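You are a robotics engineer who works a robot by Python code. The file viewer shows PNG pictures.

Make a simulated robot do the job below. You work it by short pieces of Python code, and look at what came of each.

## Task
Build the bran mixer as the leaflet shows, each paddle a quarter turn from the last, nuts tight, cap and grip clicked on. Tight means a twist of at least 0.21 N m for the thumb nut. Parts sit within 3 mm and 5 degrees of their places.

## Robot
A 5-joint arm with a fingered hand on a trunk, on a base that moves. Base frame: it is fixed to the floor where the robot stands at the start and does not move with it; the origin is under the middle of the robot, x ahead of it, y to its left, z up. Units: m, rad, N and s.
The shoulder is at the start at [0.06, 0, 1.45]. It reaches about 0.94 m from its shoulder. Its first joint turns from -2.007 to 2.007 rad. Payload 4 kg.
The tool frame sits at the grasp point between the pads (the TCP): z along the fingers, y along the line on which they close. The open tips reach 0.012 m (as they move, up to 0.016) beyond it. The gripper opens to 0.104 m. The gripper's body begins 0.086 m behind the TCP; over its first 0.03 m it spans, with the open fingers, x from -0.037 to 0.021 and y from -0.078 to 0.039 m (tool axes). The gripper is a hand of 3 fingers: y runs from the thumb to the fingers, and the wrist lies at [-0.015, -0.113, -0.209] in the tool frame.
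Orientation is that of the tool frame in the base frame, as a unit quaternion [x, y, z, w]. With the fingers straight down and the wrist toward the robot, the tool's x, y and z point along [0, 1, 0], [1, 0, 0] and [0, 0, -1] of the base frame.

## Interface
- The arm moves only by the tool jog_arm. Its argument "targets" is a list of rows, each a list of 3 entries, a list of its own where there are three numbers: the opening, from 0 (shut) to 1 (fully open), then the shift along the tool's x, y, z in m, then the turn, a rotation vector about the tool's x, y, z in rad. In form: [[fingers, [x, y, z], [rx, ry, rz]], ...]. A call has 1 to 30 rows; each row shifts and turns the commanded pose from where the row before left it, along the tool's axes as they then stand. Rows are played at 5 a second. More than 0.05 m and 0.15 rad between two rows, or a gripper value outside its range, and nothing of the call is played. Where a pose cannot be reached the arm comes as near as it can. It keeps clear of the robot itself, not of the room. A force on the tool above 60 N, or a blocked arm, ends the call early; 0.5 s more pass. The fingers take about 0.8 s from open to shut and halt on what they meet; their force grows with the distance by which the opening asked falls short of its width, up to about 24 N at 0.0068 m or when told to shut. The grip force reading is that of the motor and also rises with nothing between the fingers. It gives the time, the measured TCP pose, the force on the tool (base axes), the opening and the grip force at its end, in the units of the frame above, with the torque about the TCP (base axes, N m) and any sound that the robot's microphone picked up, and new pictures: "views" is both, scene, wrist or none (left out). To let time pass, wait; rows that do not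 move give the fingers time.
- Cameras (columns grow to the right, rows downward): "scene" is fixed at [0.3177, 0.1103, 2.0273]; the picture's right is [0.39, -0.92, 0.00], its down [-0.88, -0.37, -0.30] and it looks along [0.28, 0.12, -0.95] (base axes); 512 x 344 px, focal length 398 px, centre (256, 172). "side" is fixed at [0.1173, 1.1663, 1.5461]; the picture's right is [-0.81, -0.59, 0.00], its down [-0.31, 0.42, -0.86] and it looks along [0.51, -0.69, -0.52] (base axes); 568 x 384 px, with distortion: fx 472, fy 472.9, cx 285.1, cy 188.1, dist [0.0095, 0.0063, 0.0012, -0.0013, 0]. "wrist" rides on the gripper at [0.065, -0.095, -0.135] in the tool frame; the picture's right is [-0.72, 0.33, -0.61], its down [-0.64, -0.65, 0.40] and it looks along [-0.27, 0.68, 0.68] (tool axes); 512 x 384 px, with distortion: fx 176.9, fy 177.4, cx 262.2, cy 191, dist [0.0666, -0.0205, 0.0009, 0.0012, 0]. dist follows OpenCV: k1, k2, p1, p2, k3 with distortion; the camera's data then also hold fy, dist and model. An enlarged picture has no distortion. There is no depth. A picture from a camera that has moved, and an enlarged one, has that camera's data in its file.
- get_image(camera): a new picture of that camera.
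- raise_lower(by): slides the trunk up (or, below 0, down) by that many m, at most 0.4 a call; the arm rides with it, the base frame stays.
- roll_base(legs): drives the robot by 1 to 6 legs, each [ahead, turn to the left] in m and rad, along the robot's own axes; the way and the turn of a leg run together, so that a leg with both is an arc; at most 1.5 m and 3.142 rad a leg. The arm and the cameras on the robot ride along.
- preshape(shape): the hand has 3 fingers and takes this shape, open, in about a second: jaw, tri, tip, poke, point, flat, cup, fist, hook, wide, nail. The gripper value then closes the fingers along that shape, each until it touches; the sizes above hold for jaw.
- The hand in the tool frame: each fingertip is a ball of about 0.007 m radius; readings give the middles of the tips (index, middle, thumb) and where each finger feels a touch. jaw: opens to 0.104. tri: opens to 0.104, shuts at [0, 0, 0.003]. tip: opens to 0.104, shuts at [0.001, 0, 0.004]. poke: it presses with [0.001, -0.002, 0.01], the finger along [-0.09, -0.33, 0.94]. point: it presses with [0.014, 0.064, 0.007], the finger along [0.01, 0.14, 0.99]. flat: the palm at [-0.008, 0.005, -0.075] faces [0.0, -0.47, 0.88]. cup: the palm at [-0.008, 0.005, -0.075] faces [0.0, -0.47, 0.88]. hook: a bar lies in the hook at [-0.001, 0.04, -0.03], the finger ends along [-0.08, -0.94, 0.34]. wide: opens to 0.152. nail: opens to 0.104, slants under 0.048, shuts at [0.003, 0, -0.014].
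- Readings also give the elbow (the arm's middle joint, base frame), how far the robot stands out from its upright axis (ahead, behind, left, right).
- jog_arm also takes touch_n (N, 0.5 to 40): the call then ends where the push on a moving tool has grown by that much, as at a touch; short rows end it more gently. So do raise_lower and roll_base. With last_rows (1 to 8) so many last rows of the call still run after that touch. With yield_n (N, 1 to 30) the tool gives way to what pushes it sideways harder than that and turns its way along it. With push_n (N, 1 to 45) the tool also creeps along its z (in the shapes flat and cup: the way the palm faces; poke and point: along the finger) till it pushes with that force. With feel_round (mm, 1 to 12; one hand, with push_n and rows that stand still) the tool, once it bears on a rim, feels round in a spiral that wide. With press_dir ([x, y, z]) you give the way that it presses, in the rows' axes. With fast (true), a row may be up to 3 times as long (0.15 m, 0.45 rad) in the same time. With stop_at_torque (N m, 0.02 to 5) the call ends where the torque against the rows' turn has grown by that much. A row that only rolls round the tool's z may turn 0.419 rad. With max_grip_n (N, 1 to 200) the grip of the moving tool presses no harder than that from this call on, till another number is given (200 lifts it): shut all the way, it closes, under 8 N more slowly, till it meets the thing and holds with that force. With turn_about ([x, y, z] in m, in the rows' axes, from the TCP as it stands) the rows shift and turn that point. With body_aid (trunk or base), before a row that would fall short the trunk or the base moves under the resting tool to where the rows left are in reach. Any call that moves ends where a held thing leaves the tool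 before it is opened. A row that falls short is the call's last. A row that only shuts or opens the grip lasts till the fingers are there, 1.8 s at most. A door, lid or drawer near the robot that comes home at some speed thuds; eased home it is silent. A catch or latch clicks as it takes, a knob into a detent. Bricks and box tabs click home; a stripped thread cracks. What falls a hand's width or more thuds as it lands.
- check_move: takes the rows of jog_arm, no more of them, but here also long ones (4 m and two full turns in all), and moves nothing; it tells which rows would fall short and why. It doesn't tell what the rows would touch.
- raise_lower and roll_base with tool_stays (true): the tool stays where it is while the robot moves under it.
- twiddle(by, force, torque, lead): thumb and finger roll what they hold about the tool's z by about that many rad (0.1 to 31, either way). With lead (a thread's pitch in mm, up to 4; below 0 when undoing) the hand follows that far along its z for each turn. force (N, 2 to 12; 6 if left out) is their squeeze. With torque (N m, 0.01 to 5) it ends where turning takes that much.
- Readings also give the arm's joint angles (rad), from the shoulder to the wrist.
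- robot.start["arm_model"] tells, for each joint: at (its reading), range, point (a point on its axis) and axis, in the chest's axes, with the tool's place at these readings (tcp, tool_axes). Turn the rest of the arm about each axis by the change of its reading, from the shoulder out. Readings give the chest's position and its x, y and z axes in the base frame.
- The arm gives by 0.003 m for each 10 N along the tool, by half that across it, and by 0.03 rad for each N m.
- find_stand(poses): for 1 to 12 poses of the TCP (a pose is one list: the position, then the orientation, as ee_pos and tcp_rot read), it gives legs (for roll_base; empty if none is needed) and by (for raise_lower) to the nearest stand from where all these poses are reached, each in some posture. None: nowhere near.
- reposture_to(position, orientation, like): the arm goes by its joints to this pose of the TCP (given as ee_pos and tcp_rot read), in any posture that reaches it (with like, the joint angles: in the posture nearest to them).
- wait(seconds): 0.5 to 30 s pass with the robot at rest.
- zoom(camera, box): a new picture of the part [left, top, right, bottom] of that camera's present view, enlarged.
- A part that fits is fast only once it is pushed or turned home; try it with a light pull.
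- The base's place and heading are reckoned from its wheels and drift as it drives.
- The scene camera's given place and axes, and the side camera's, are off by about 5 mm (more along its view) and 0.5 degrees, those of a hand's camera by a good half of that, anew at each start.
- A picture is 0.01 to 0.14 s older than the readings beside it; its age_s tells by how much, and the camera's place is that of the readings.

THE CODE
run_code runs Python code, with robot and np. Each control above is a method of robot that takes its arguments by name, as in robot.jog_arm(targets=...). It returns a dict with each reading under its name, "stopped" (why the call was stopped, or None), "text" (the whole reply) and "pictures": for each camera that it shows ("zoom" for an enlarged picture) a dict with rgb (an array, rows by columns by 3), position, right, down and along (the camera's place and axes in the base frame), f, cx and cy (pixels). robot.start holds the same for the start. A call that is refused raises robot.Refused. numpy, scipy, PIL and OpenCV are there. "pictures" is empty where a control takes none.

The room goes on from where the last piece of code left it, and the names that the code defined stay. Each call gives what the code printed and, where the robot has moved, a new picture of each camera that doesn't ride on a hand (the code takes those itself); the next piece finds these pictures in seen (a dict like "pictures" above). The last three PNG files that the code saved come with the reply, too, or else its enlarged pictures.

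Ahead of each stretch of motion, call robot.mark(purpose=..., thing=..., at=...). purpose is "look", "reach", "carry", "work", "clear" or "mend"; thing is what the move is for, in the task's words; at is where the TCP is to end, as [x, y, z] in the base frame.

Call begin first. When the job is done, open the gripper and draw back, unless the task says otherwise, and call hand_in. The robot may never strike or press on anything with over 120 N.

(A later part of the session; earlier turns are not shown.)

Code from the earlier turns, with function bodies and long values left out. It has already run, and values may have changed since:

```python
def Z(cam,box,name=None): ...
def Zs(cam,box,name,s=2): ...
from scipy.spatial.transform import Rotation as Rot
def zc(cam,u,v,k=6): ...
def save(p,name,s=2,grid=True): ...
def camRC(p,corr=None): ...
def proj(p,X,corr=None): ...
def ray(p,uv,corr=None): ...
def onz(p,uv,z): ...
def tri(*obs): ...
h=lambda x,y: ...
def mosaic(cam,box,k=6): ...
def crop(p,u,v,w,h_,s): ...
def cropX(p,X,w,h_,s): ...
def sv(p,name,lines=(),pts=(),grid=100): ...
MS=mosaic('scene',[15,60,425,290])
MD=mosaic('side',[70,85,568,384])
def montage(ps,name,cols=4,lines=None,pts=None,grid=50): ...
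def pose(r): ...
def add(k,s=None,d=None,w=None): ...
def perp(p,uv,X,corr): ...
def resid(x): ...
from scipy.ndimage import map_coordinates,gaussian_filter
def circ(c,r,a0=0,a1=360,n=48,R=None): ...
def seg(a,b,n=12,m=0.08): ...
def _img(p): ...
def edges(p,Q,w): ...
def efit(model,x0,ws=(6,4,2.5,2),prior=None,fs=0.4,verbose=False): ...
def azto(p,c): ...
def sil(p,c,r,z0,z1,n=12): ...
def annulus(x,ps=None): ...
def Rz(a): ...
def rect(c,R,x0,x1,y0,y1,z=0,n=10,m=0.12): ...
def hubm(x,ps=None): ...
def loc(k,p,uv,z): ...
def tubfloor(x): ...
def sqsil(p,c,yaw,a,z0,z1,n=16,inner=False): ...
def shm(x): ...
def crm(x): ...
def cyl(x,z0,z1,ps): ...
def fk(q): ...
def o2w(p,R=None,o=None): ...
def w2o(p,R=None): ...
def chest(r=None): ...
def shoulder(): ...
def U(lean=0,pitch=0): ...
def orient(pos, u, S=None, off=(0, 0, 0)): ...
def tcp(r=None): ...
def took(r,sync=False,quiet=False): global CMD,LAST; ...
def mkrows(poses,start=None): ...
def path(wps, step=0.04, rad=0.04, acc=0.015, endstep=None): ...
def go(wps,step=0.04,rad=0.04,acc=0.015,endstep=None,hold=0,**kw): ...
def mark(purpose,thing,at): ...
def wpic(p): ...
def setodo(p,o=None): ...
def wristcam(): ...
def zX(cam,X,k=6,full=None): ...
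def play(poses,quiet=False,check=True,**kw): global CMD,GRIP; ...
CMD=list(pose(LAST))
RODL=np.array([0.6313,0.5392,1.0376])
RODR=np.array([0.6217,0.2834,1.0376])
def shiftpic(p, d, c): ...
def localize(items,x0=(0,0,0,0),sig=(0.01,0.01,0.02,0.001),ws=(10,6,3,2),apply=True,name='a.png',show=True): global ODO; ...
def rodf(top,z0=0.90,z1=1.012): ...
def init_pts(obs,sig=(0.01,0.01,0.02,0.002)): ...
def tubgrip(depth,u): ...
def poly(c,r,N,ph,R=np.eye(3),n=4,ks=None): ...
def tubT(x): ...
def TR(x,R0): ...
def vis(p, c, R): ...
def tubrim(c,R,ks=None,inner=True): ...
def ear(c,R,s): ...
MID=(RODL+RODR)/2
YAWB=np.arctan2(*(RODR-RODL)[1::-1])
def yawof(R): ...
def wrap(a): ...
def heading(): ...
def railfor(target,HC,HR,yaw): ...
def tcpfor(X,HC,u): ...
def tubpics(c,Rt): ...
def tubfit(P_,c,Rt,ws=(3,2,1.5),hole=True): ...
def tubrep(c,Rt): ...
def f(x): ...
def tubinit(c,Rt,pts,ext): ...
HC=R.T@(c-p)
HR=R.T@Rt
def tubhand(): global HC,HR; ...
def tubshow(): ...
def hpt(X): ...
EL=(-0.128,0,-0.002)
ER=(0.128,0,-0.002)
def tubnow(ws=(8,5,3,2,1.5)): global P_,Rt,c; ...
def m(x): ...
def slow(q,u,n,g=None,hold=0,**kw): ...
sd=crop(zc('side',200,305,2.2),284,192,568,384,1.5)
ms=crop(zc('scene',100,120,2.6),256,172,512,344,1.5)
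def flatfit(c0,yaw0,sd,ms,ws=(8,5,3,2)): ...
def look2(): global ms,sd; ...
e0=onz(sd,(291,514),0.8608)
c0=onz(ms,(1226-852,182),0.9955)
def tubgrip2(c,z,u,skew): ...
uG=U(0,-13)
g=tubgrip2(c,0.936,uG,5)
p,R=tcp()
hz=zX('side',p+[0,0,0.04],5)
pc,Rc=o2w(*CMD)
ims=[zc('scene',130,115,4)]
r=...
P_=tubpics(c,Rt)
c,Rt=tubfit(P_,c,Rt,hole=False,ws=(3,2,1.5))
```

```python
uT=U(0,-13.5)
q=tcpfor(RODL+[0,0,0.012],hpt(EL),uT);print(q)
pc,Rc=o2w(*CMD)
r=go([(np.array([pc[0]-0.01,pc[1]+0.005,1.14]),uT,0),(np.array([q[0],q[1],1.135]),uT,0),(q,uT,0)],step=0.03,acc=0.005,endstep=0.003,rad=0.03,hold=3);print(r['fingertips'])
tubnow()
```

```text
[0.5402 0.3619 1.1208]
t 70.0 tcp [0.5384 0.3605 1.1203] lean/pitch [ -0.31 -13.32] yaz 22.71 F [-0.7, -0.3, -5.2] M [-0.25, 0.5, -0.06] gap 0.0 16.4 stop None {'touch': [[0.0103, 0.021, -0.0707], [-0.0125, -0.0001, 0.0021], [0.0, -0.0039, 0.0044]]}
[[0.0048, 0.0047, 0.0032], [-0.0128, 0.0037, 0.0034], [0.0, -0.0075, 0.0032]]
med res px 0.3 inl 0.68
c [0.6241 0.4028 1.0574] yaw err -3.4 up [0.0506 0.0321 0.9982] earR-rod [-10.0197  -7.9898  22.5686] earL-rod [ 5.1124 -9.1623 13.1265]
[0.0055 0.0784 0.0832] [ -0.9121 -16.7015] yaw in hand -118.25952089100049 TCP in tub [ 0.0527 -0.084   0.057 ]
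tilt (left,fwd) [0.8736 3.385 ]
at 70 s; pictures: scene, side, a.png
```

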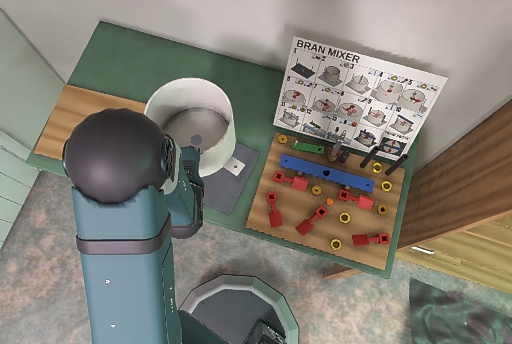

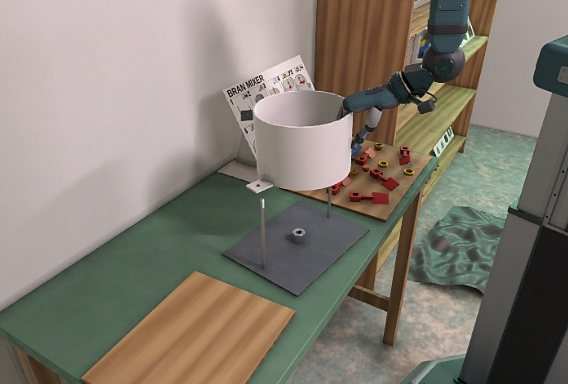

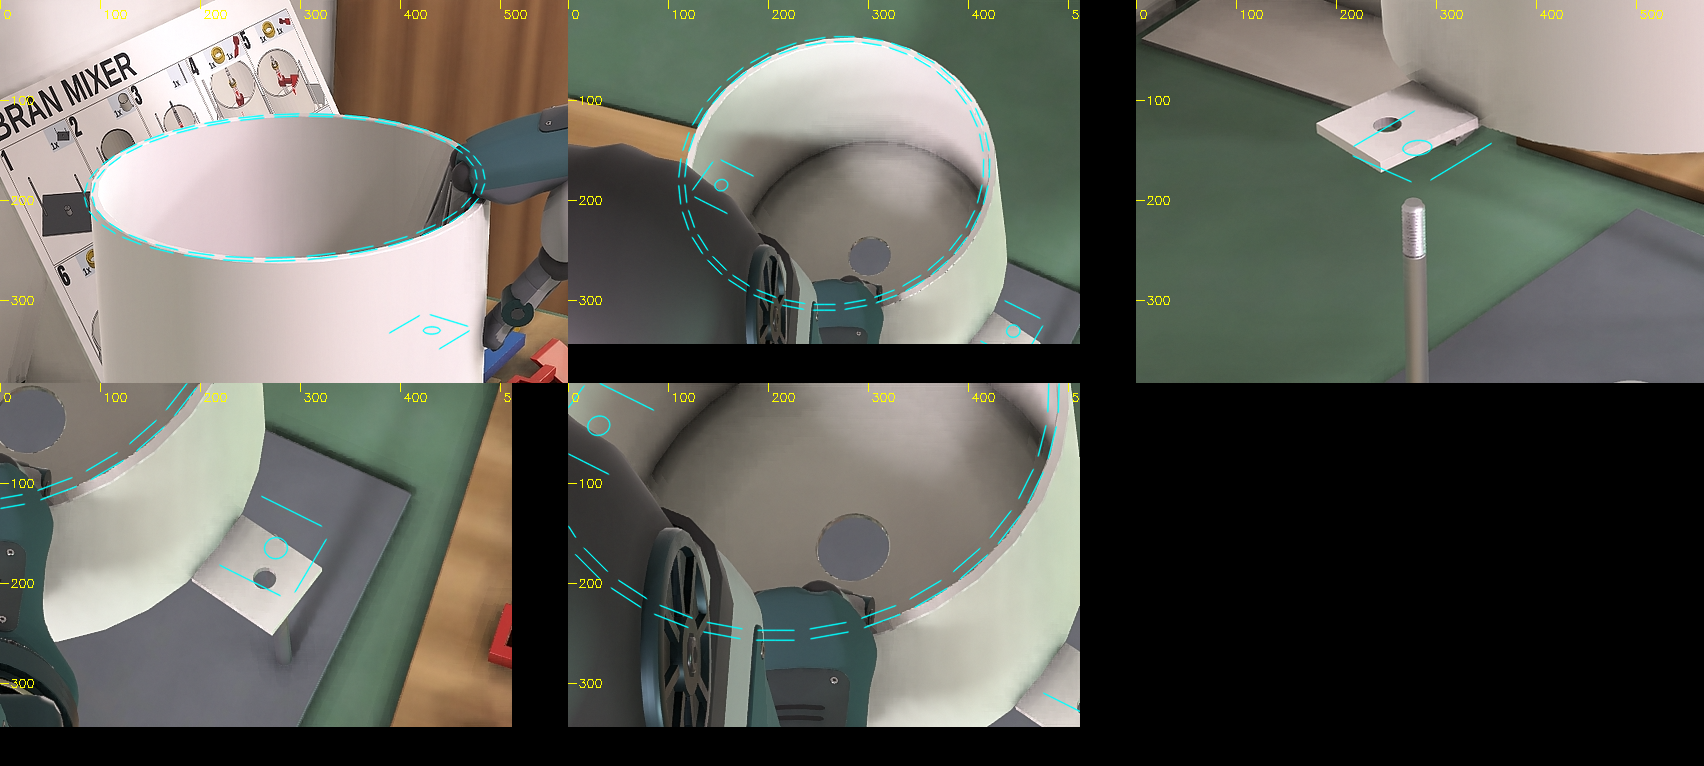

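```python
def gmap(p,sig):
    k='_gm%g'%sig
    if k not in p:
        g=gaussian_filter(p['rgb'].astype(np.float32),(0.8,0.8,0));m=np.sqrt((np.gradient(g,axis=0)**2+np.gradient(g,axis=1)**2).sum(-1))
        p[k]=gaussian_filter(np.minimum(m,25),sig)
    return p[k]
def score(items,sig):
    s=0
    for p,Q,w in items:
        uv=proj(p,Q)-0.5;s+=w*map_coordinates(gmap(p,sig),[uv[:,1],uv[:,0]],order=1).mean()
    return s
from scipy.optimize import minimize
I3=np.eye(3);Z3=np.zeros(3)
RIMQ=np.concatenate(tubrim(Z3,I3));ERQ=np.concatenate(ear(Z3,I3,1));ELQ=np.concatenate(ear(Z3,I3,-1))
def tubsearch(P_,c,Rt,piv):
    def pose_(x):
        Q=Rot.from_rotvec(np.radians(x[:3])).as_matrix();return piv+Q@(c-piv)+np.array(x[3:6])*0.001,Q@Rt
    def sc(x,sig):
        c_,R=pose_(x);return score([(P_['sd'],c_+RIMQ@R.T,1),(P_['ms'],c_+RIMQ@R.T,1),(P_['mr'],c_+ERQ@R.T,1),(P_['sl'],c_+ELQ@R.T,1)],sig)
    G=[(sc([a,b,y,0,0,0],3),a,b,y) for y in np.arange(-14,14.1,1) for a in(-3,-1.5,0,1.5,3) for b in(-1.5,0,1.5)];G.sort(reverse=True)
    best=None
    for g in G[:6]:
        x=np.r_[g[1:],0,0,0]
        for sig in(3,1.5):x=minimize(lambda x:-sc(x,sig),x,method='Nelder-Mead',options=dict(initial_simplex=x+np.vstack([np.zeros(6),np.diag([.6,.6,.6,1.5,1.5,1.5])]),maxfev=400)).x
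        if best is None or sc(x,1)>best[0]:best=(sc(x,1),x)
    print('search',best);return pose_(best[1])
def tubnow(show=True):
    global c,Rt,P_
    p,R=tcp();c=p+R@HC;Rt=R@HR;P_=tubpics(c,Rt);c,Rt=tubsearch(P_,c,Rt,p);c,Rt=tubfit(P_,c,Rt,hole=False,ws=(2,1.5));tubrep(c,Rt);tubhand()
    if show:tubshow()
tubnow()
r=robot.wait(seconds=0.7);took(r);tubnow()
```

```text
search (np.float32(64.34403), array([-0.2233, -1.24  , -7.5403, -4.076 ,  7.8799, -2.592 ]))
med res px 0.38 inl 0.65
c [0.6264 0.398  1.0568] yaw err -11.17 up [0.0318 0.0363 0.9988] earR-rod [-24.8097  -9.9494  22.6449] earL-rod [ 24.5017 -16.8593  11.7289]
[0.0001 0.0785 0.0838] [ -1.5712 -15.7968] yaw in hand -126.0283934953392 TCP in tub [ 0.0594 -0.0784  0.0593]
tilt (left,fwd) [1.5117 2.4846]
t 70.7 tcp [0.5385 0.3605 1.1203] lean/pitch [ -0.31 -13.32] yaz 22.71 F [-0.5, -0.1, -5.4] M [-0.18, 0.48, -0.02] gap 0.0 15.5 stop None {'touch': [[0.0099, 0.0207, -0.0706], [-0.0126, 0.0002, 0.0021], [0.0001, -0.0039, 0.0041]]}
search (np.float32(64.42055), array([ 0.3019,  0.085 ,  0.2448,  0.078 ,  0.2139, -0.4898]))
med res px 0.37 inl 0.65
c [0.6265 0.3982 1.0566] yaw err -11.1 up [0.0322 0.0368 0.9988] earR-rod [-24.5873  -9.7521  22.4821] earL-rod [ 24.413  -16.5947  11.4256]
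[0.0004 0.0785 0.0841] [ -1.5904 -15.8278] yaw in hand -125.95709907982818 TCP in tub [ 0.0596 -0.0784  0.0595]
tilt (left,fwd) [1.5299 2.5157]
at 71 s; pictures: scene, side, a.png
```

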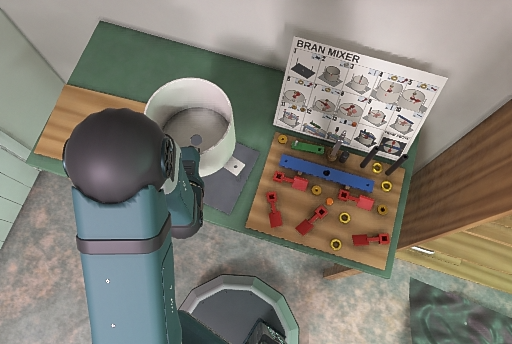

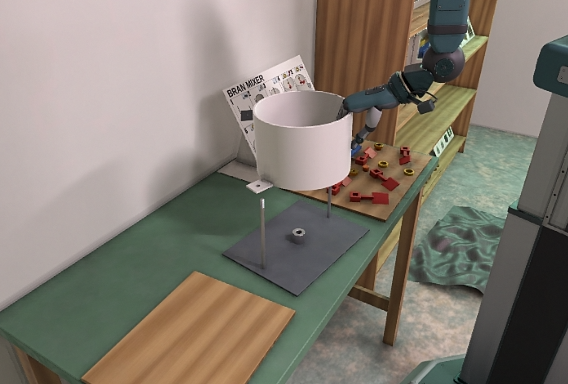

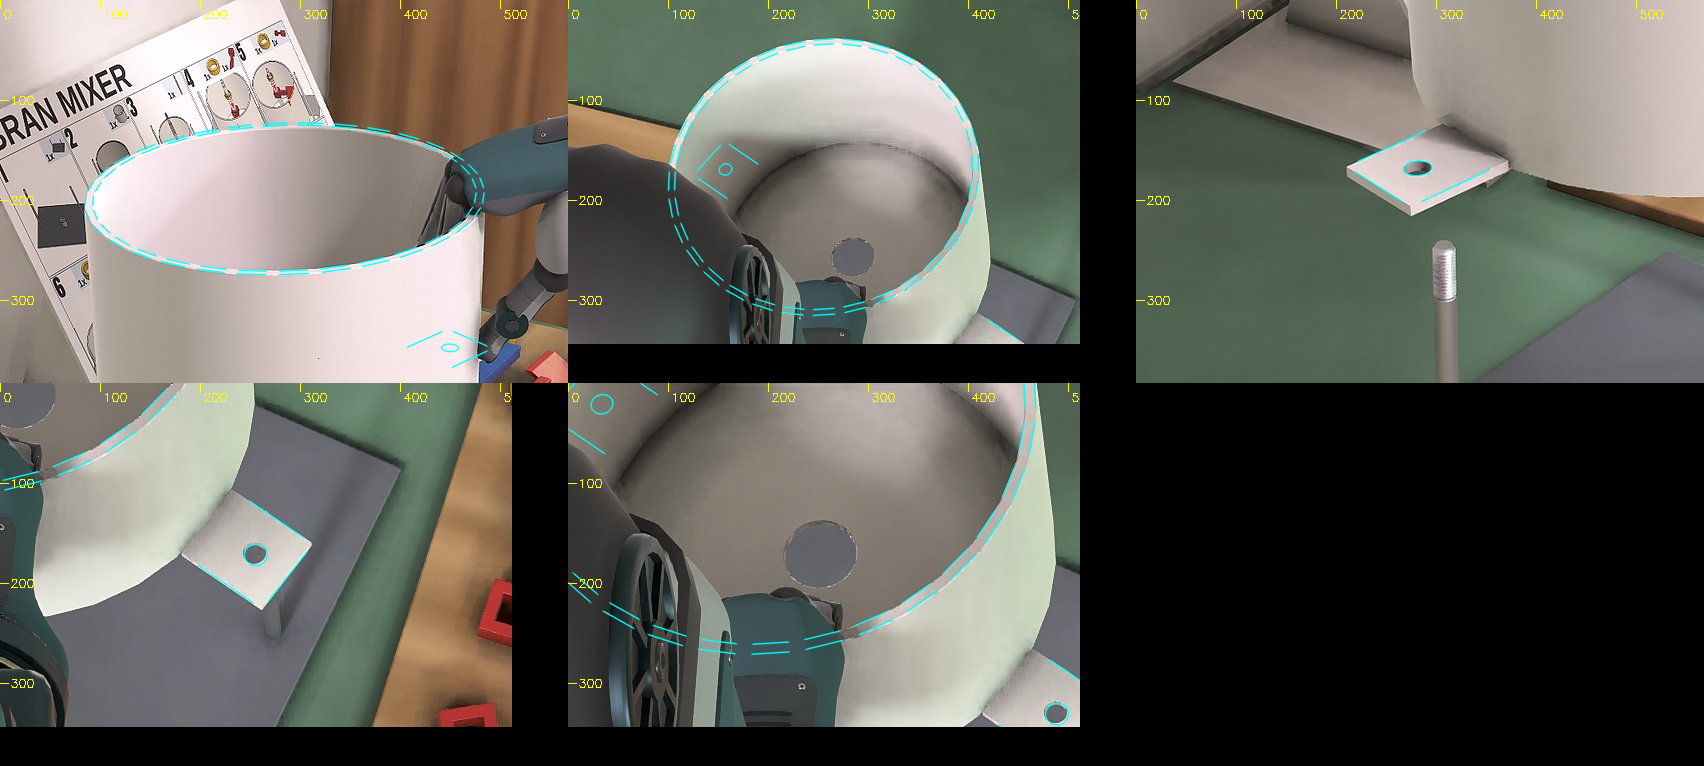

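```python
def rel(dq,u=None,n=4,hold=1,**kw):
    pc,Rc=o2w(*CMD);return slow(pc+np.asarray(dq),Rc.T@[0,0,-1.] if u is None else u,n,hold=hold,**kw)
def bring(hp,X,u,n=5,hold=1,**kw):
    # move so that tool point hp comes to world X, keeping the present offset between commanded and measured pose
    p,R=tcp();pc,Rc=o2w(*CMD);dp=p-pc;dR=Rc.T@R;hp2=dR@hp
    q=tcpfor(np.asarray(X)-dp,hp2,u);return slow(q,u,n,hold=hold,**kw)
uT=U(1,-13.5)
r=bring(hpt(EL),RODL+[0,0,0.009],uT,n=8,hold=2);tubnow()
```

```text
t 72.9 tcp [0.5234 0.3715 1.1198] lean/pitch [  0.77 -13.59] yaz 26.36 F [0.4, -0.1, -4.7] M [-0.29, 0.41, 0.0] gap 0.0 16.1 stop None {'touch': [[0.0102, 0.0218, -0.0708], [-0.0119, 0.001, 0.003], [-0.0013, -0.0039, 0.005]]}
search (np.float32(64.8434), array([-0.0412,  0.8567,  5.4398, -0.2383, -0.0804, -0.4601]))
med res px 0.35 inl 0.66
c [0.6042 0.4218 1.0546] yaw err -2.09 up [0.0267 0.0527 0.9983] earR-rod [-26.956   10.8825  22.0093] earL-rod [-17.6513  10.0015   8.0486]
[0.0104 0.0768 0.0855] [ -1.3451 -16.2929] yaw in hand -120.60329206204376 TCP in tub [ 0.0597 -0.0783  0.0603]
tilt (left,fwd) [1.2909 2.7036]
at 73 s; pictures: scene, side, a.png
```

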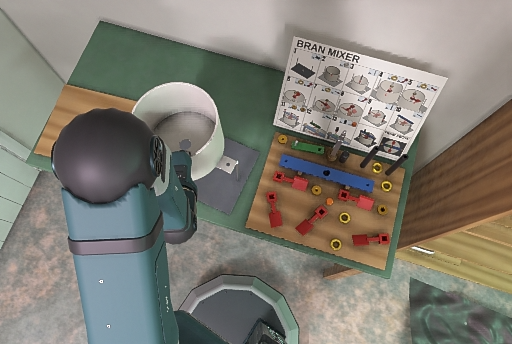

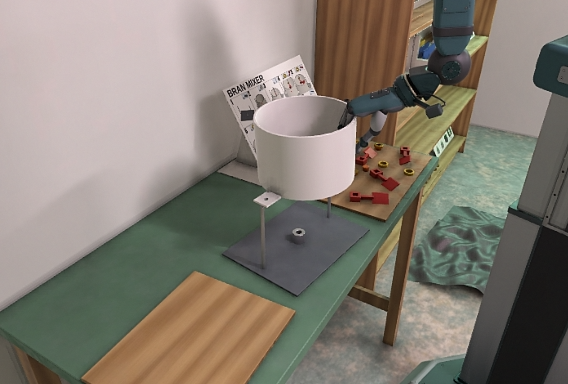

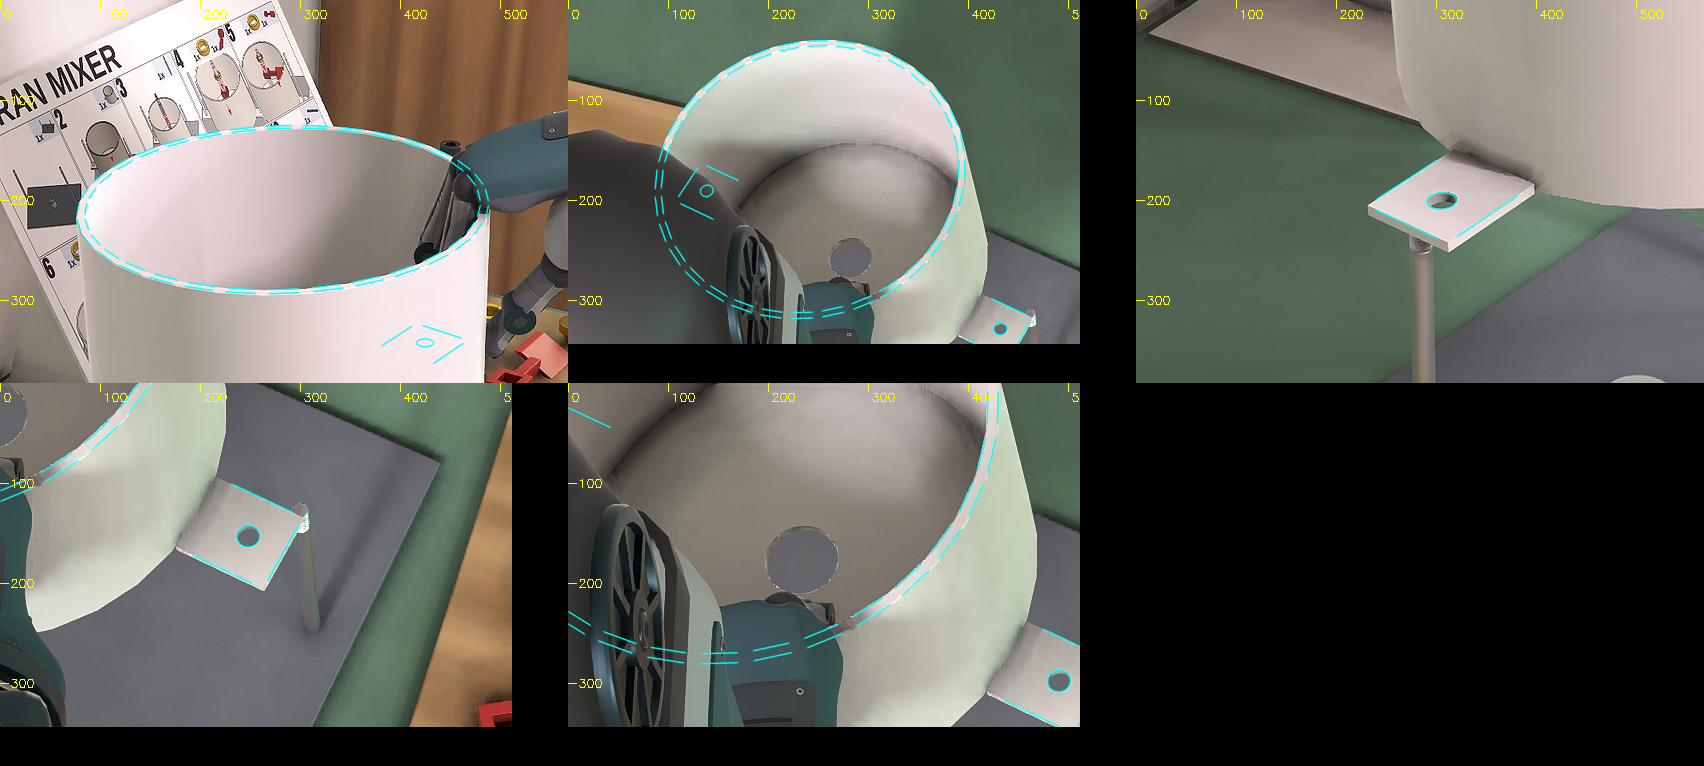

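```python
r=robot.wait(seconds=0.8);took(r,quiet=True);tubnow(False)
r=bring(hpt(EL),RODL+[0,0,0.006],uT,n=8,hold=3);tubnow()
```

```text
search (np.float32(65.22933), array([-0.0469,  0.0858, -0.1946, -0.1237, -0.0397,  0.379 ]))
med res px 0.37 inl 0.73
c [0.6045 0.4219 1.0547] yaw err -2.14 up [0.026  0.0513 0.9983] earR-rod [-26.8056  10.9818  21.9386] earL-rod [-17.2675  10.1028   8.3358]
[0.0105 0.077  0.0855] [ -1.1893 -16.2842] yaw in hand -120.66775809569869 TCP in tub [ 0.0597 -0.0784  0.0603]
tilt (left,fwd) [1.1415 2.6339]
t 76.0 tcp [0.5366 0.3643 1.1167] lean/pitch [  0.8  -13.46] yaz 24.76 F [-0.4, -0.9, -5.8] M [-0.27, 0.47, -0.03] gap 0.0 16.2 stop None {'touch': [[0.01, 0.0212, -0.0715], [-0.0119, 0.0002, 0.003], [-0.0008, -0.0031, 0.0042]]}
search (np.float32(65.11368), array([-0.3786, -0.0355, -0.157 , -0.7649, -0.449 ,  1.5572]))
med res px 0.32 inl 0.74
c [0.6183 0.4121 1.0524] yaw err -3.69 up [0.0296 0.0534 0.9981] earR-rod [-16.4986   1.4096  20.0064] earL-rod [-0.1123 -0.119   5.6274]
[0.0103 0.0766 0.0843] [ -1.3595 -16.2755] yaw in hand -120.59760118510206 TCP in tub [ 0.0593 -0.0778  0.0592]
tilt (left,fwd) [1.3049 2.8138]
at 76 s; pictures: scene, side, a.png
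```

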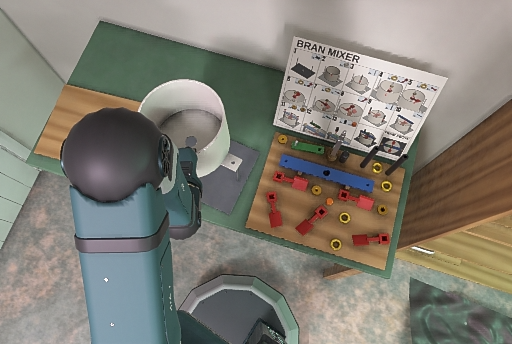

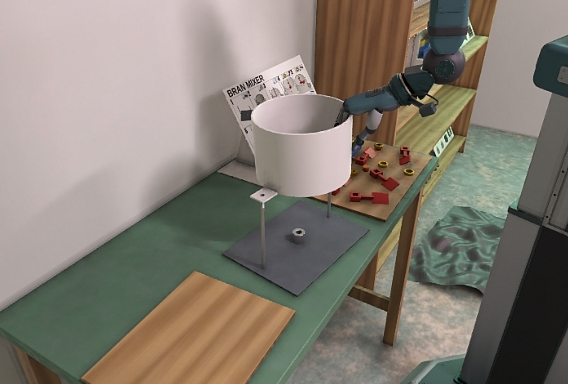

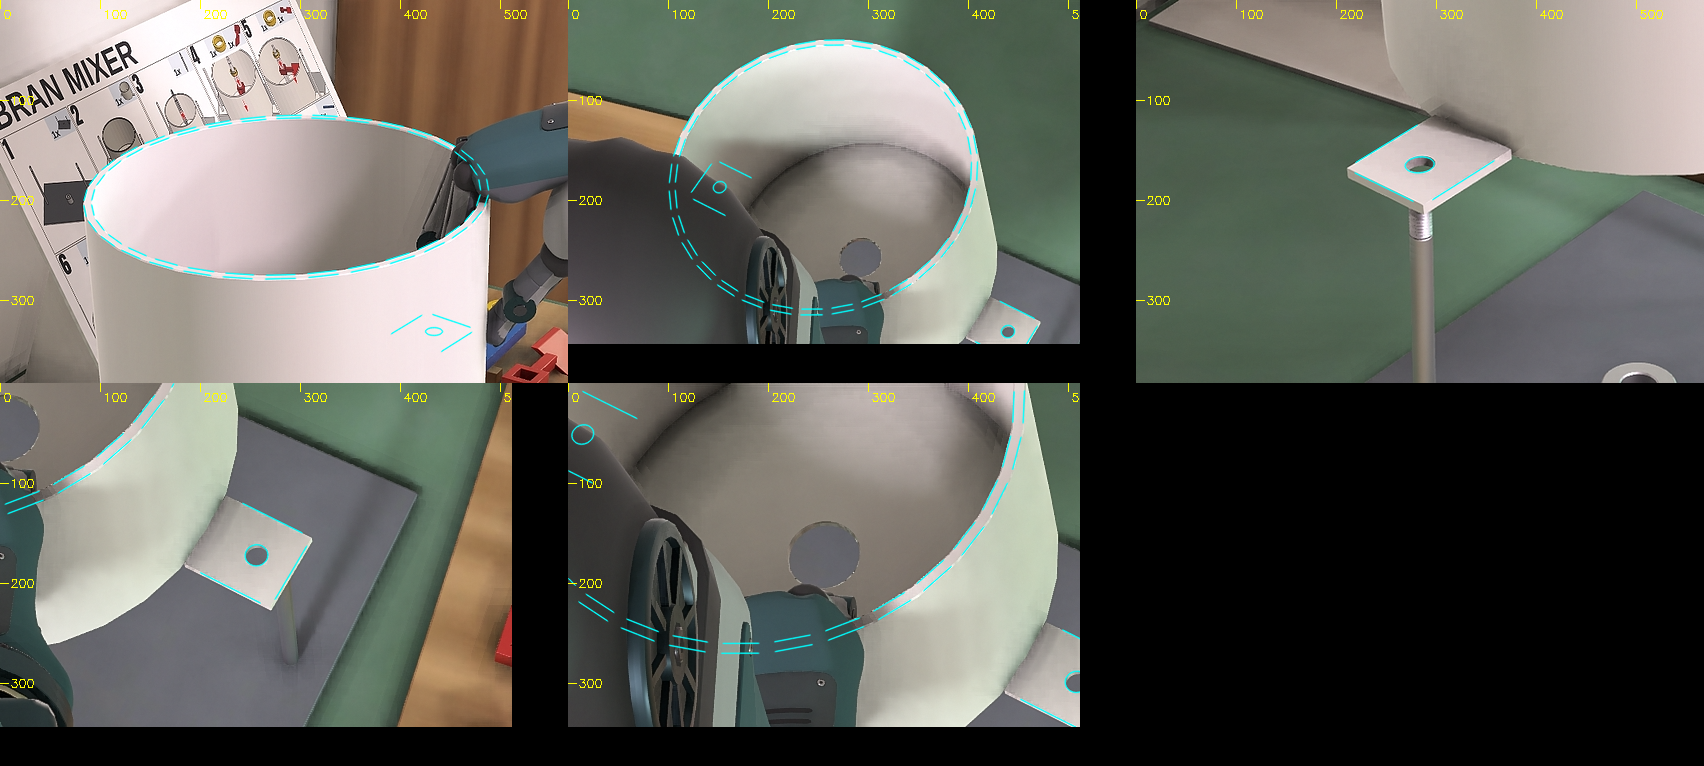

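```python
r=rel([0,0,-0.0115],n=6,hold=2);print(r['mean force']);tubnow()
```

```text
t 77.7 tcp [0.5355 0.3629 1.1064] lean/pitch [  0.9  -13.52] yaz 24.77 F [-0.2, -0.2, -4.6] M [-0.24, 0.43, -0.03] gap 0.0 16.1 stop None {'touch': [[0.01, 0.0207, -0.0696], [-0.0123, 0.0012, 0.0019], [0.0004, -0.0033, 0.0046]]}
[0.18, -0.18, -5.52]
search (np.float32(63.316658), array([ 0.0426,  0.1026, -0.7088,  0.4812,  1.488 , -1.7747]))
med res px 0.36 inl 0.7
c [0.6182 0.4117 1.0402] yaw err -4.18 up [0.0302 0.0505 0.9983] earR-rod [-17.6591   1.1696   7.4185] earL-rod [ 0.9366 -0.5567 -6.2756]
[0.011  0.0774 0.0866] [ -1.0846 -16.2988] yaw in hand -121.10687075830552 TCP in tub [ 0.0611 -0.0783  0.0612]
tilt (left,fwd) [1.0409 2.7741]
at 78 s; pictures: scene, side, a.png
```

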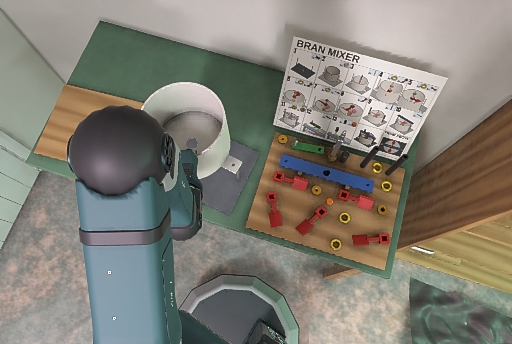

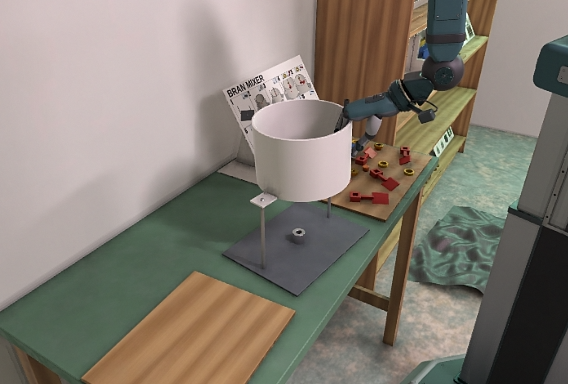

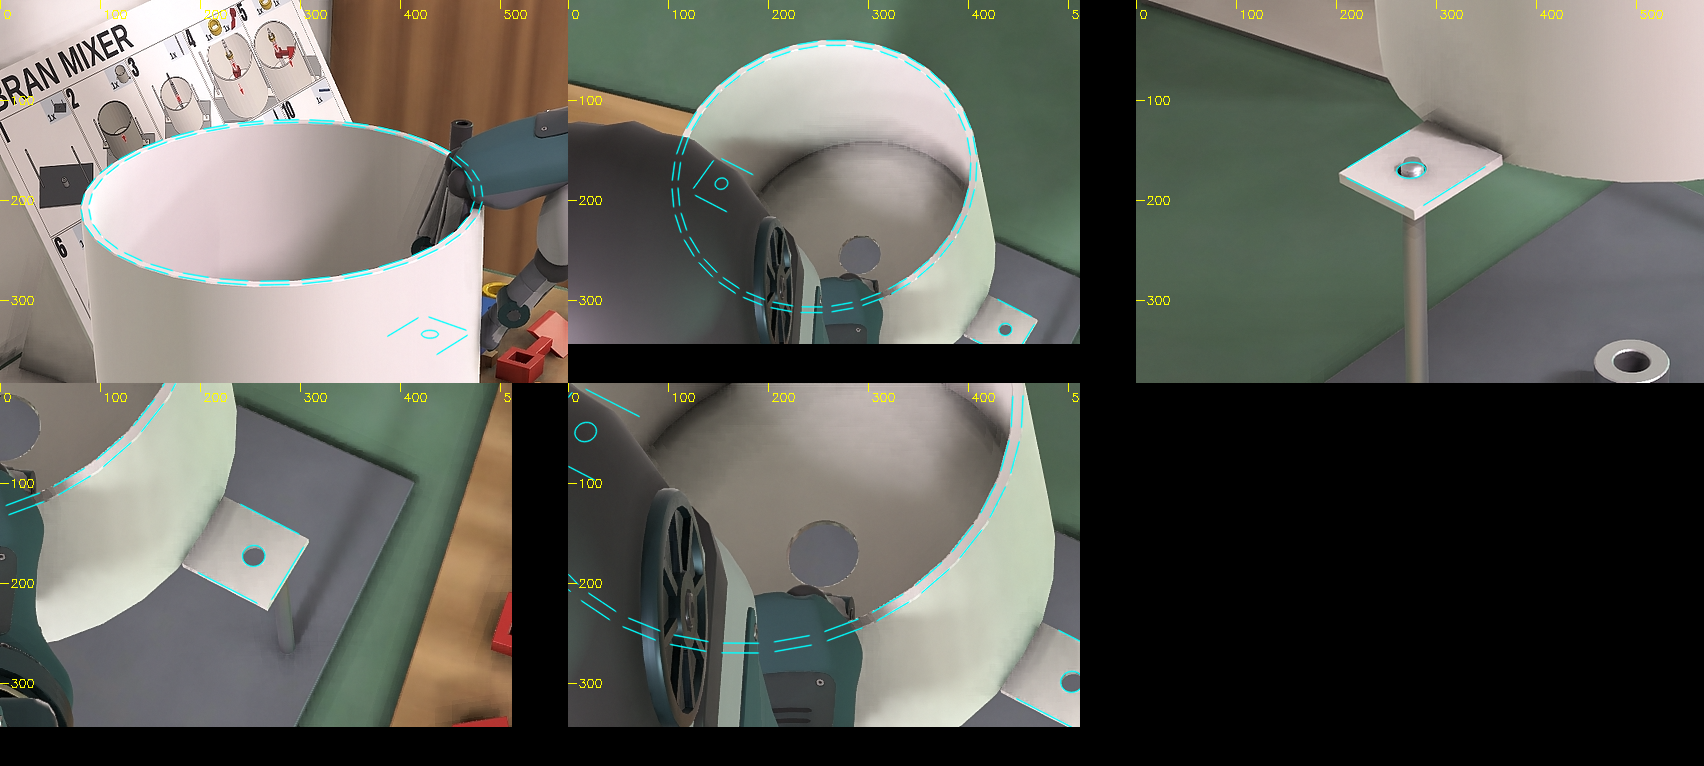

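```python
def pivot(n=5):
    p,R=tcp();eR=c+Rt@ER;a=wrap(np.arctan2(*(RODR-RODL)[1::-1])-np.arctan2(*(eR-RODL)[1::-1]))
    d=RODL+Rz(a)@(p-RODL)-p;d[2]=0;print('pivot',np.degrees(a),d);return rel(d,n=n,hold=2)
r=pivot();print(r['mean force']);tubnow()
```

```text
pivot 3.961188116074901 [ 0.0124 -0.0062  0.    ]
t 79.2 tcp [0.5471 0.3587 1.1061] lean/pitch [  1.12 -13.21] yaz 23.71 F [-0.2, 0.8, -5.4] M [-0.25, 0.43, 0.08] gap 0.0 16.3 stop None {'touch': [[0.0087, 0.0203, -0.0696], [-0.0124, 0.0022, 0.0026], [0.0003, -0.0046, 0.0041]]}
[0.11, 0.69, -5.63]
search (np.float32(65.11094), array([-0.2338,  0.6607,  4.4823,  0.7823, -1.5592,  0.9993]))
med res px 0.31 inl 0.71
c [0.6268 0.4102 1.0389] yaw err -0.67 up [0.0412 0.0598 0.9974] earR-rod [-1.286  -0.9689  7.1669] earL-rod [ 1.701  -1.5685 -8.6544]
[0.0168 0.0758 0.0866] [ -1.1671 -16.7422] yaw in hand -116.53297690562933 TCP in tub [ 0.0594 -0.0794  0.0607]
tilt (left,fwd) [1.1175 3.5289]
at 79 s; pictures: scene, side, a.png
```

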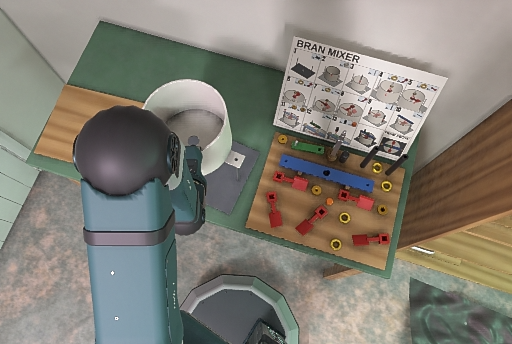

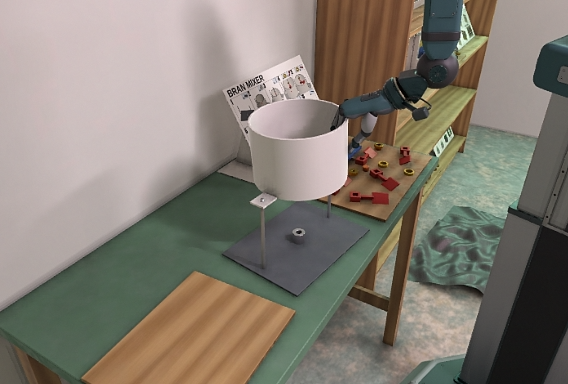

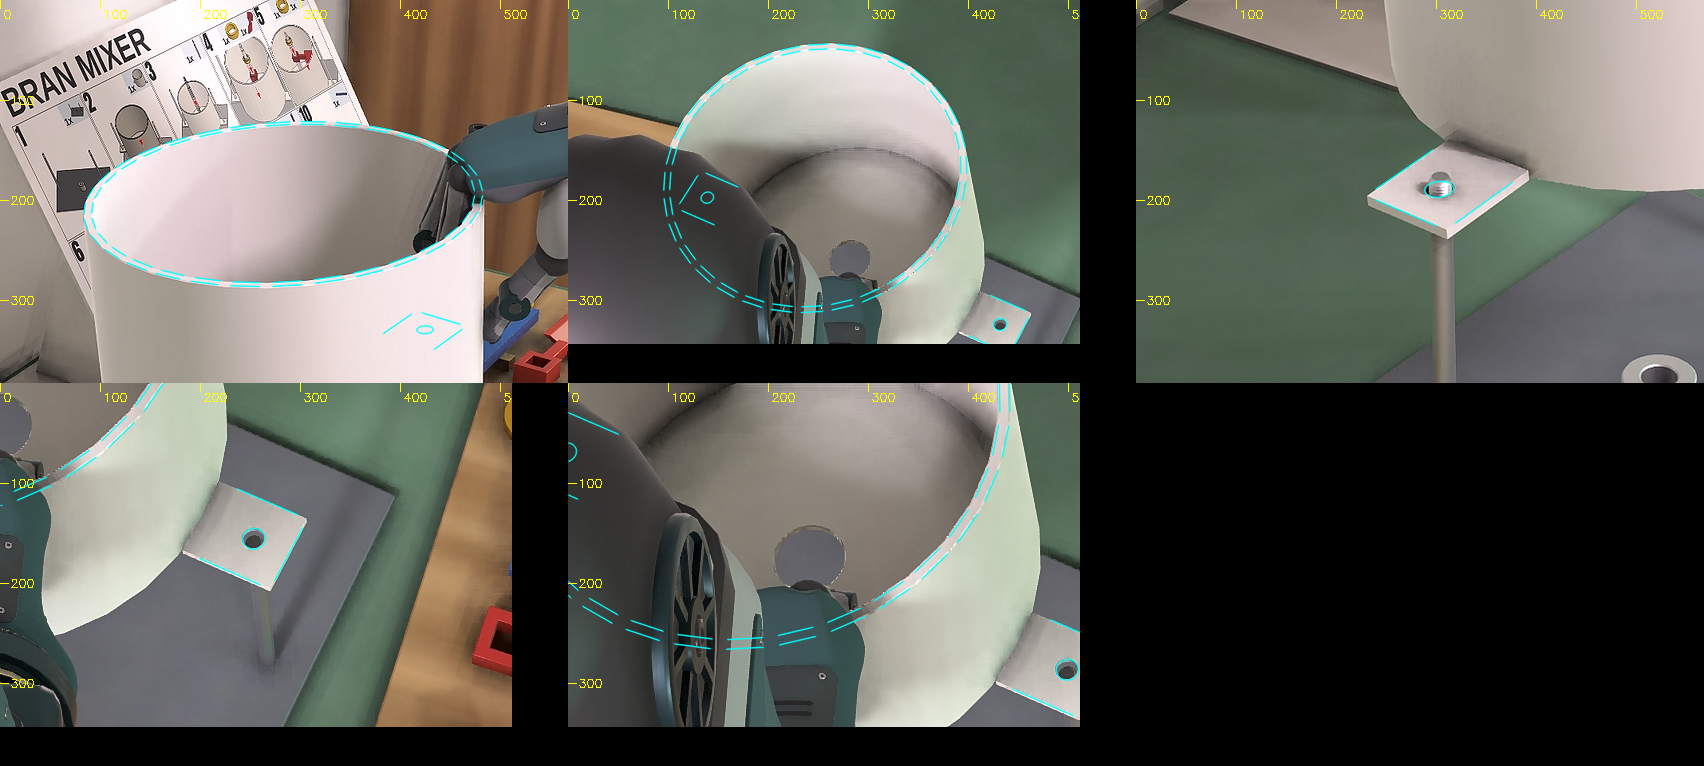

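```python
def rodoff(p,top,z0,z1):
    a=np.radians(azto(p,top));n_=np.array([-np.sin(a),np.cos(a),0])
    x=efit(lambda x:sil(p,top+n_*x[0],x[1],z0,z1),[0,0.004],ws=(3,2));return x*1000
print('left rod lateral in side',rodoff(P_['sl'],RODL,0.96,1.0),'orig',rodoff(MD,RODL,0.96,1.0),'right rod in scene',rodoff(P_['mr'],RODR,0.87,0.96),rodoff(MS,RODR,0.87,0.96))
r=rel([0.0011,0.0005,-0.002],n=3,hold=1);tubnow()
```

```text
left rod lateral in side [0.0222 3.9922] orig [-0.0145  3.9902] right rod in scene [0.1467 3.9614] [0.1202 3.9926]
t 80.3 tcp [0.5491 0.3577 1.1045] lean/pitch [  0.87 -13.34] yaz 23.52 F [-0.1, -0.4, -4.7] M [-0.26, 0.45, 0.02] gap 0.0 16.2 stop None {'touch': [[0.0082, 0.0217, -0.0692], [-0.0125, 0.0032, 0.0021], [0.0007, -0.0031, 0.0046]]}
search (np.float32(64.6293), array([-0.2808,  0.047 ,  0.3586, -1.208 ,  0.4003,  0.2194]))
med res px 0.34 inl 0.69
c [0.6275 0.4105 1.0371] yaw err -0.24 up [0.0412 0.0554 0.9976] earR-rod [ 0.3435 -0.6795  4.7907] earL-rod [ 1.3958 -1.1199 -9.8385]
[0.0185 0.0748 0.0868] [ -1.1845 -16.7697] yaw in hand -115.91098688998683 TCP in tub [ 0.0598 -0.0785  0.0611]
tilt (left,fwd) [1.134  3.4242]
at 80 s; pictures: scene, side, a.png
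```

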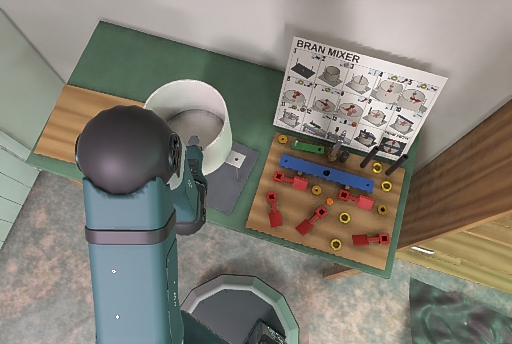

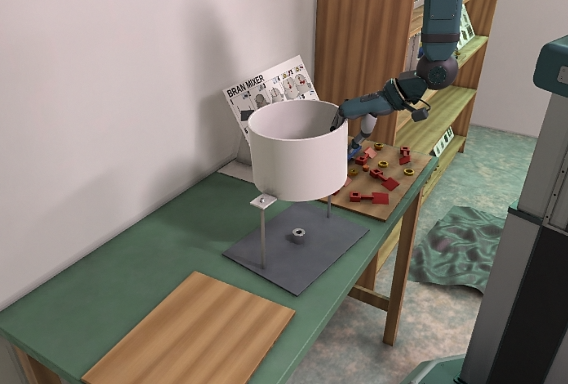

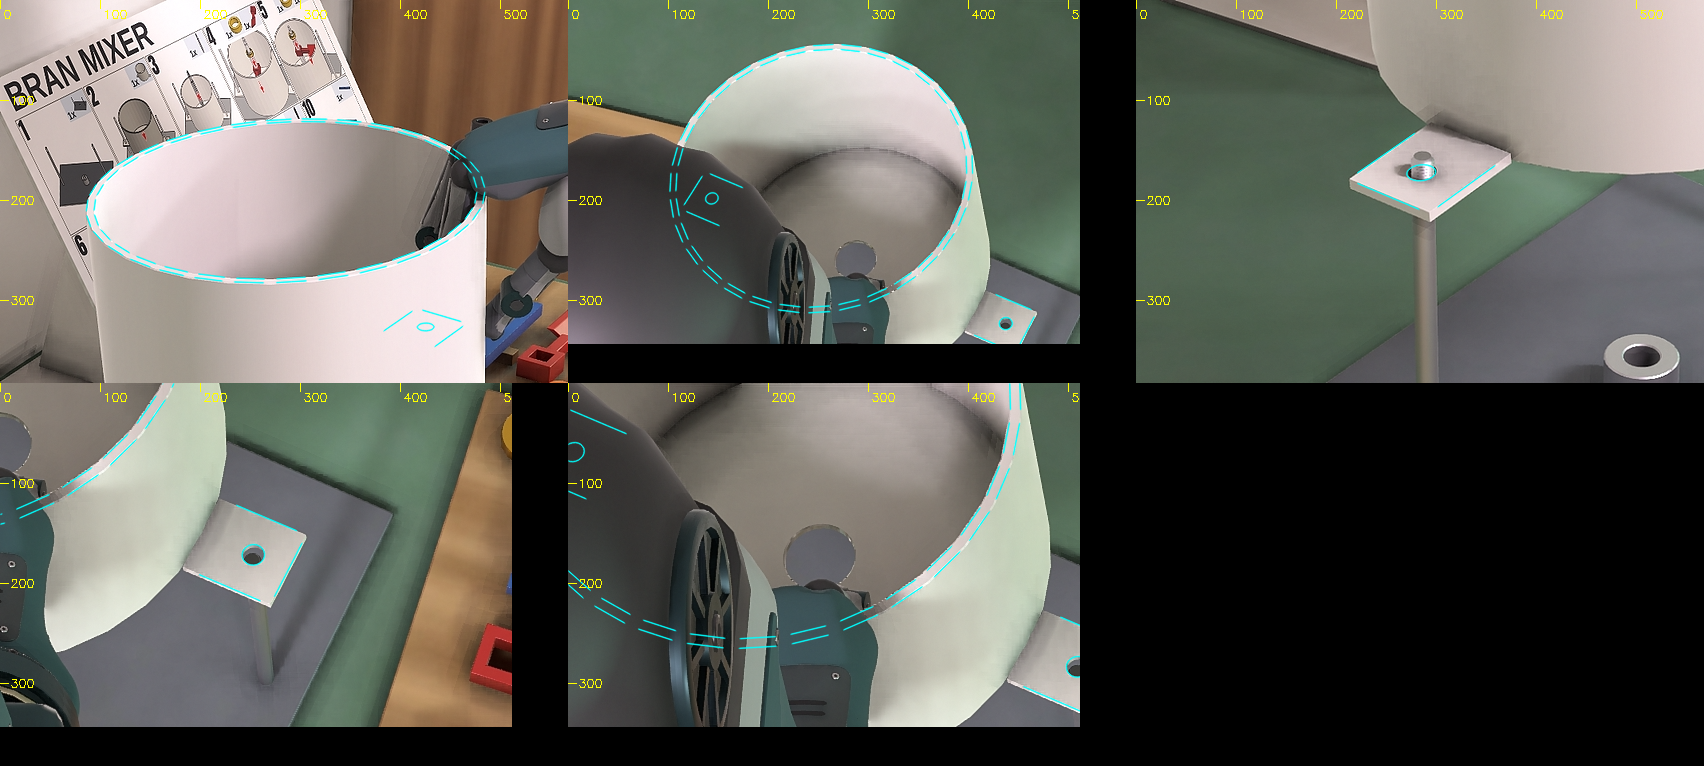

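```python
r=rel([-0.0002,0.0004,-0.016],n=7,hold=2);print(r['mean force']);tubnow()
```

```text
t 82.2 tcp [0.5487 0.3577 1.0874] lean/pitch [  0.87 -13.34] yaz 23.52 F [0.5, -0.2, -4.7] M [-0.3, 0.42, -0.01] gap 0.0 16.2 stop None {'touch': [[0.0089, 0.0205, -0.0701], [-0.0118, 0.0021, 0.0033], [-0.0006, -0.0043, 0.0037]]}
[-0.55, 0.35, -5.59]
search (np.float32(62.893322), array([-0.1708, -0.0324, -0.4628, -0.8035,  0.3598,  1.4949]))
med res px 0.29 inl 0.71
c [0.6268 0.4103 1.0209] yaw err -0.54 up [0.0415 0.054  0.9977] earR-rod [ -0.9455  -0.8815 -11.5158] earL-rod [  1.4533  -1.3638 -25.8298]
[0.0183 0.0748 0.0858] [ -1.0966 -16.7548] yaw in hand -116.21294673229966 TCP in tub [ 0.0598 -0.078   0.0602]
tilt (left,fwd) [1.05  3.409]
at 82 s; pictures: scene, side, a.png
```

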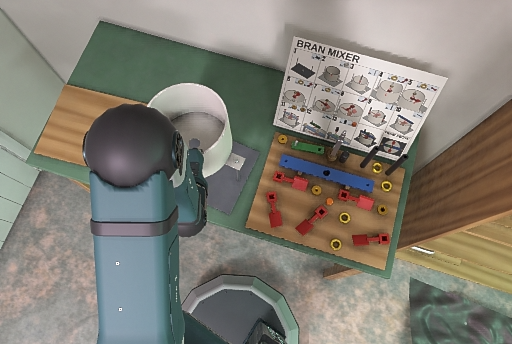

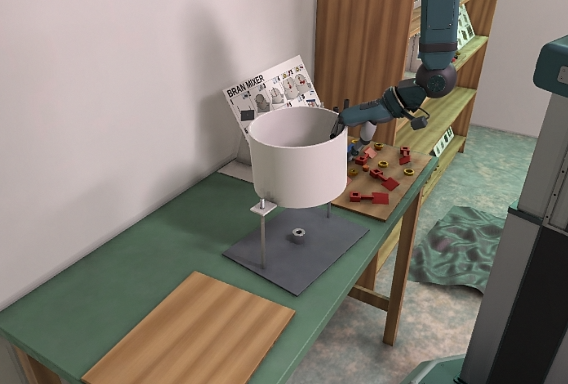

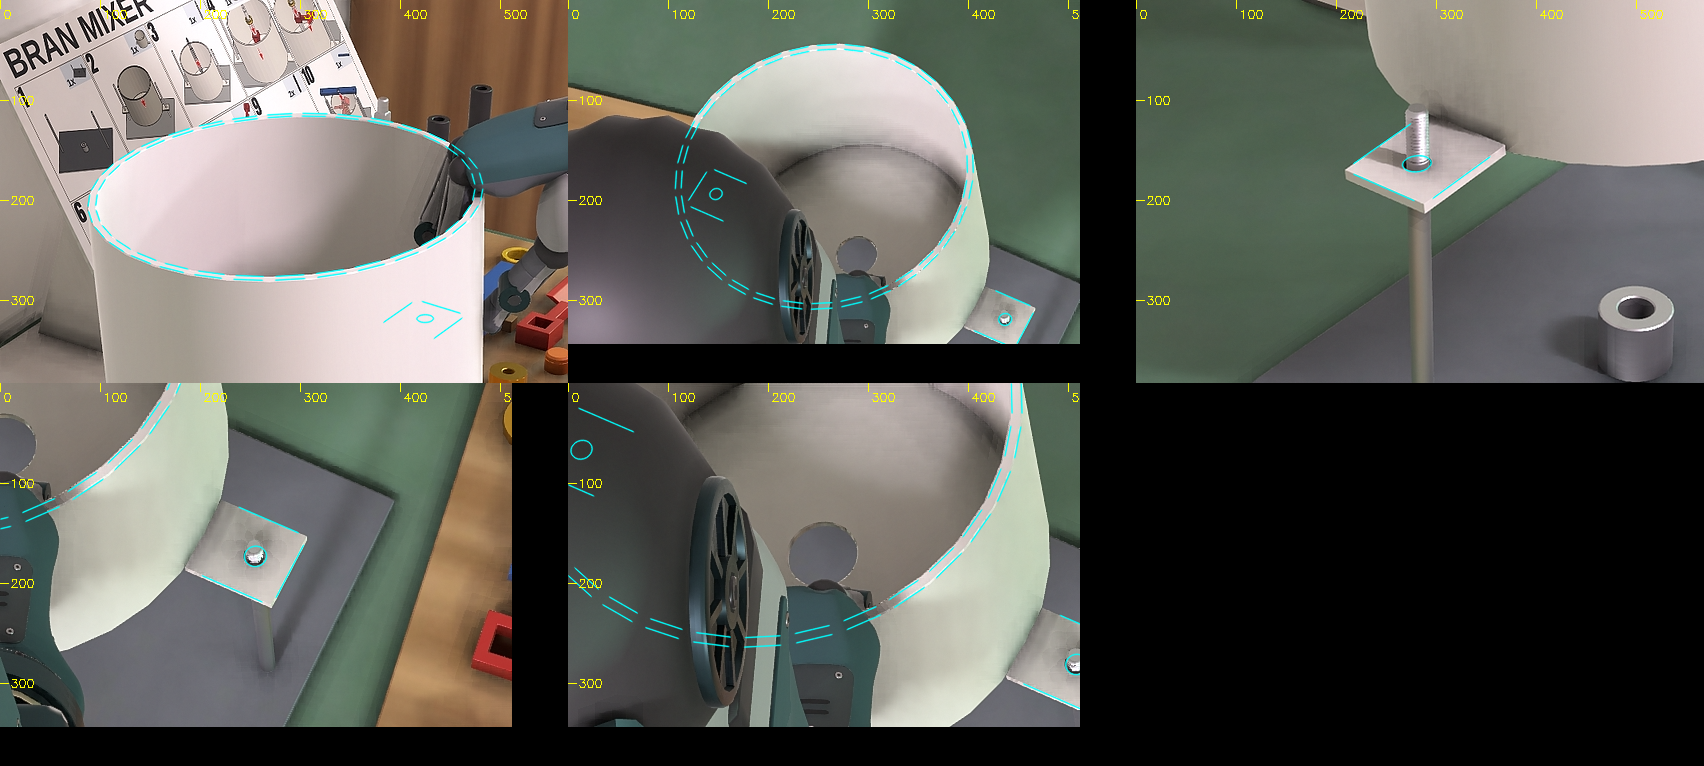

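```python
r=bring(HC,np.array([MID[0],MID[1]+0.0003,1.014]),U(0,-16.3),n=6,hold=1)
r=robot.raise_lower(by=-0.148,touch_n=3.5);took(r,sync=True);print(r['text']);tubnow()
```

```text
t 84.3 tcp [0.5458 0.3595 1.0758] lean/pitch [  0.07 -16.07] yaz 22.66 F [0.3, -3.3, -4.6] M [-0.38, 0.46, 0.06] gap 0.0 16.0 stop None {'touch': [[0.0093, 0.0206, -0.0702], [-0.0123, 0.0022, 0.0029], [0.0003, -0.004, 0.0038]]}
t 94.0 tcp [0.5441 0.3595 0.9292] lean/pitch [  0.05 -16.33] yaz 22.76 F [-1.3, -3.3, -4.3] M [-0.36, 0.36, 0.05] gap 0.0 16.4 stop None {'touch': [[0.0088, 0.0213, -0.0698], [-0.0101, 0.0012, 0.0028], [0.0011, -0.0034, 0.0043]]}
t: 94.0
ee_pos: [0.5409, 0.363, 0.9309]
tcp_rot: [0.548, 0.824, 0.118, 0.079]
ft_force: [-1.3, -3.3, -4.3]
moment: [-0.36, 0.36, 0.05]
finger_gap: 0.0
finger_force: 16.4
shape: jaw
fingertips: [[0.0062, 0.0053, 0.0035], [-0.0099, 0.0062, 0.004], [-0.0002, -0.0084, 0.0024]]
touch: [[0.0088, 0.0213, -0.0698], [-0.0101, 0.0012, 0.0028], [0.0011, -0.0034, 0.0043]]
joint angles: [0.988, 1.007, 0.0, 2.32, 0.0, -1.114, -0.002]
elbow: [0.4188, 0.297, 1.4537]
trunk travel left (down, up): [-0.815, 0.175]
robot x, y, heading: [0.1286, 0.1163, 1.383]
stands out: [0.346, 0.286, 0.326, 0.405]
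chest position: [0.1242, 0.1166, 1.3056]
chest axes: [[0.1864, 0.9825, 0.0], [-0.9825, 0.1864, 0.0003], [0.0002, -0.0001, 1.0]]
search (np.float32(66.39961), array([-1.5126, -0.3787,  0.4808,  1.2885, -1.1454, -1.9351]))
med res px 0.31 inl 0.72
c [0.6268 0.4117 0.8649] yaw err -0.63 up [-0.0069  0.0437  0.999 ] earR-rod [  -1.0817    0.4479 -169.1363] earL-rod [   1.7183    0.1069 -180.2237]
[0.0162 0.0745 0.0888] [ -2.5211 -16.9225] yaw in hand -115.53469682966355 TCP in tub [ 0.0588 -0.0795  0.0625]
tilt (left,fwd) [2.4112 0.6053]
at 94 s; pictures: scene, side, a.png
```

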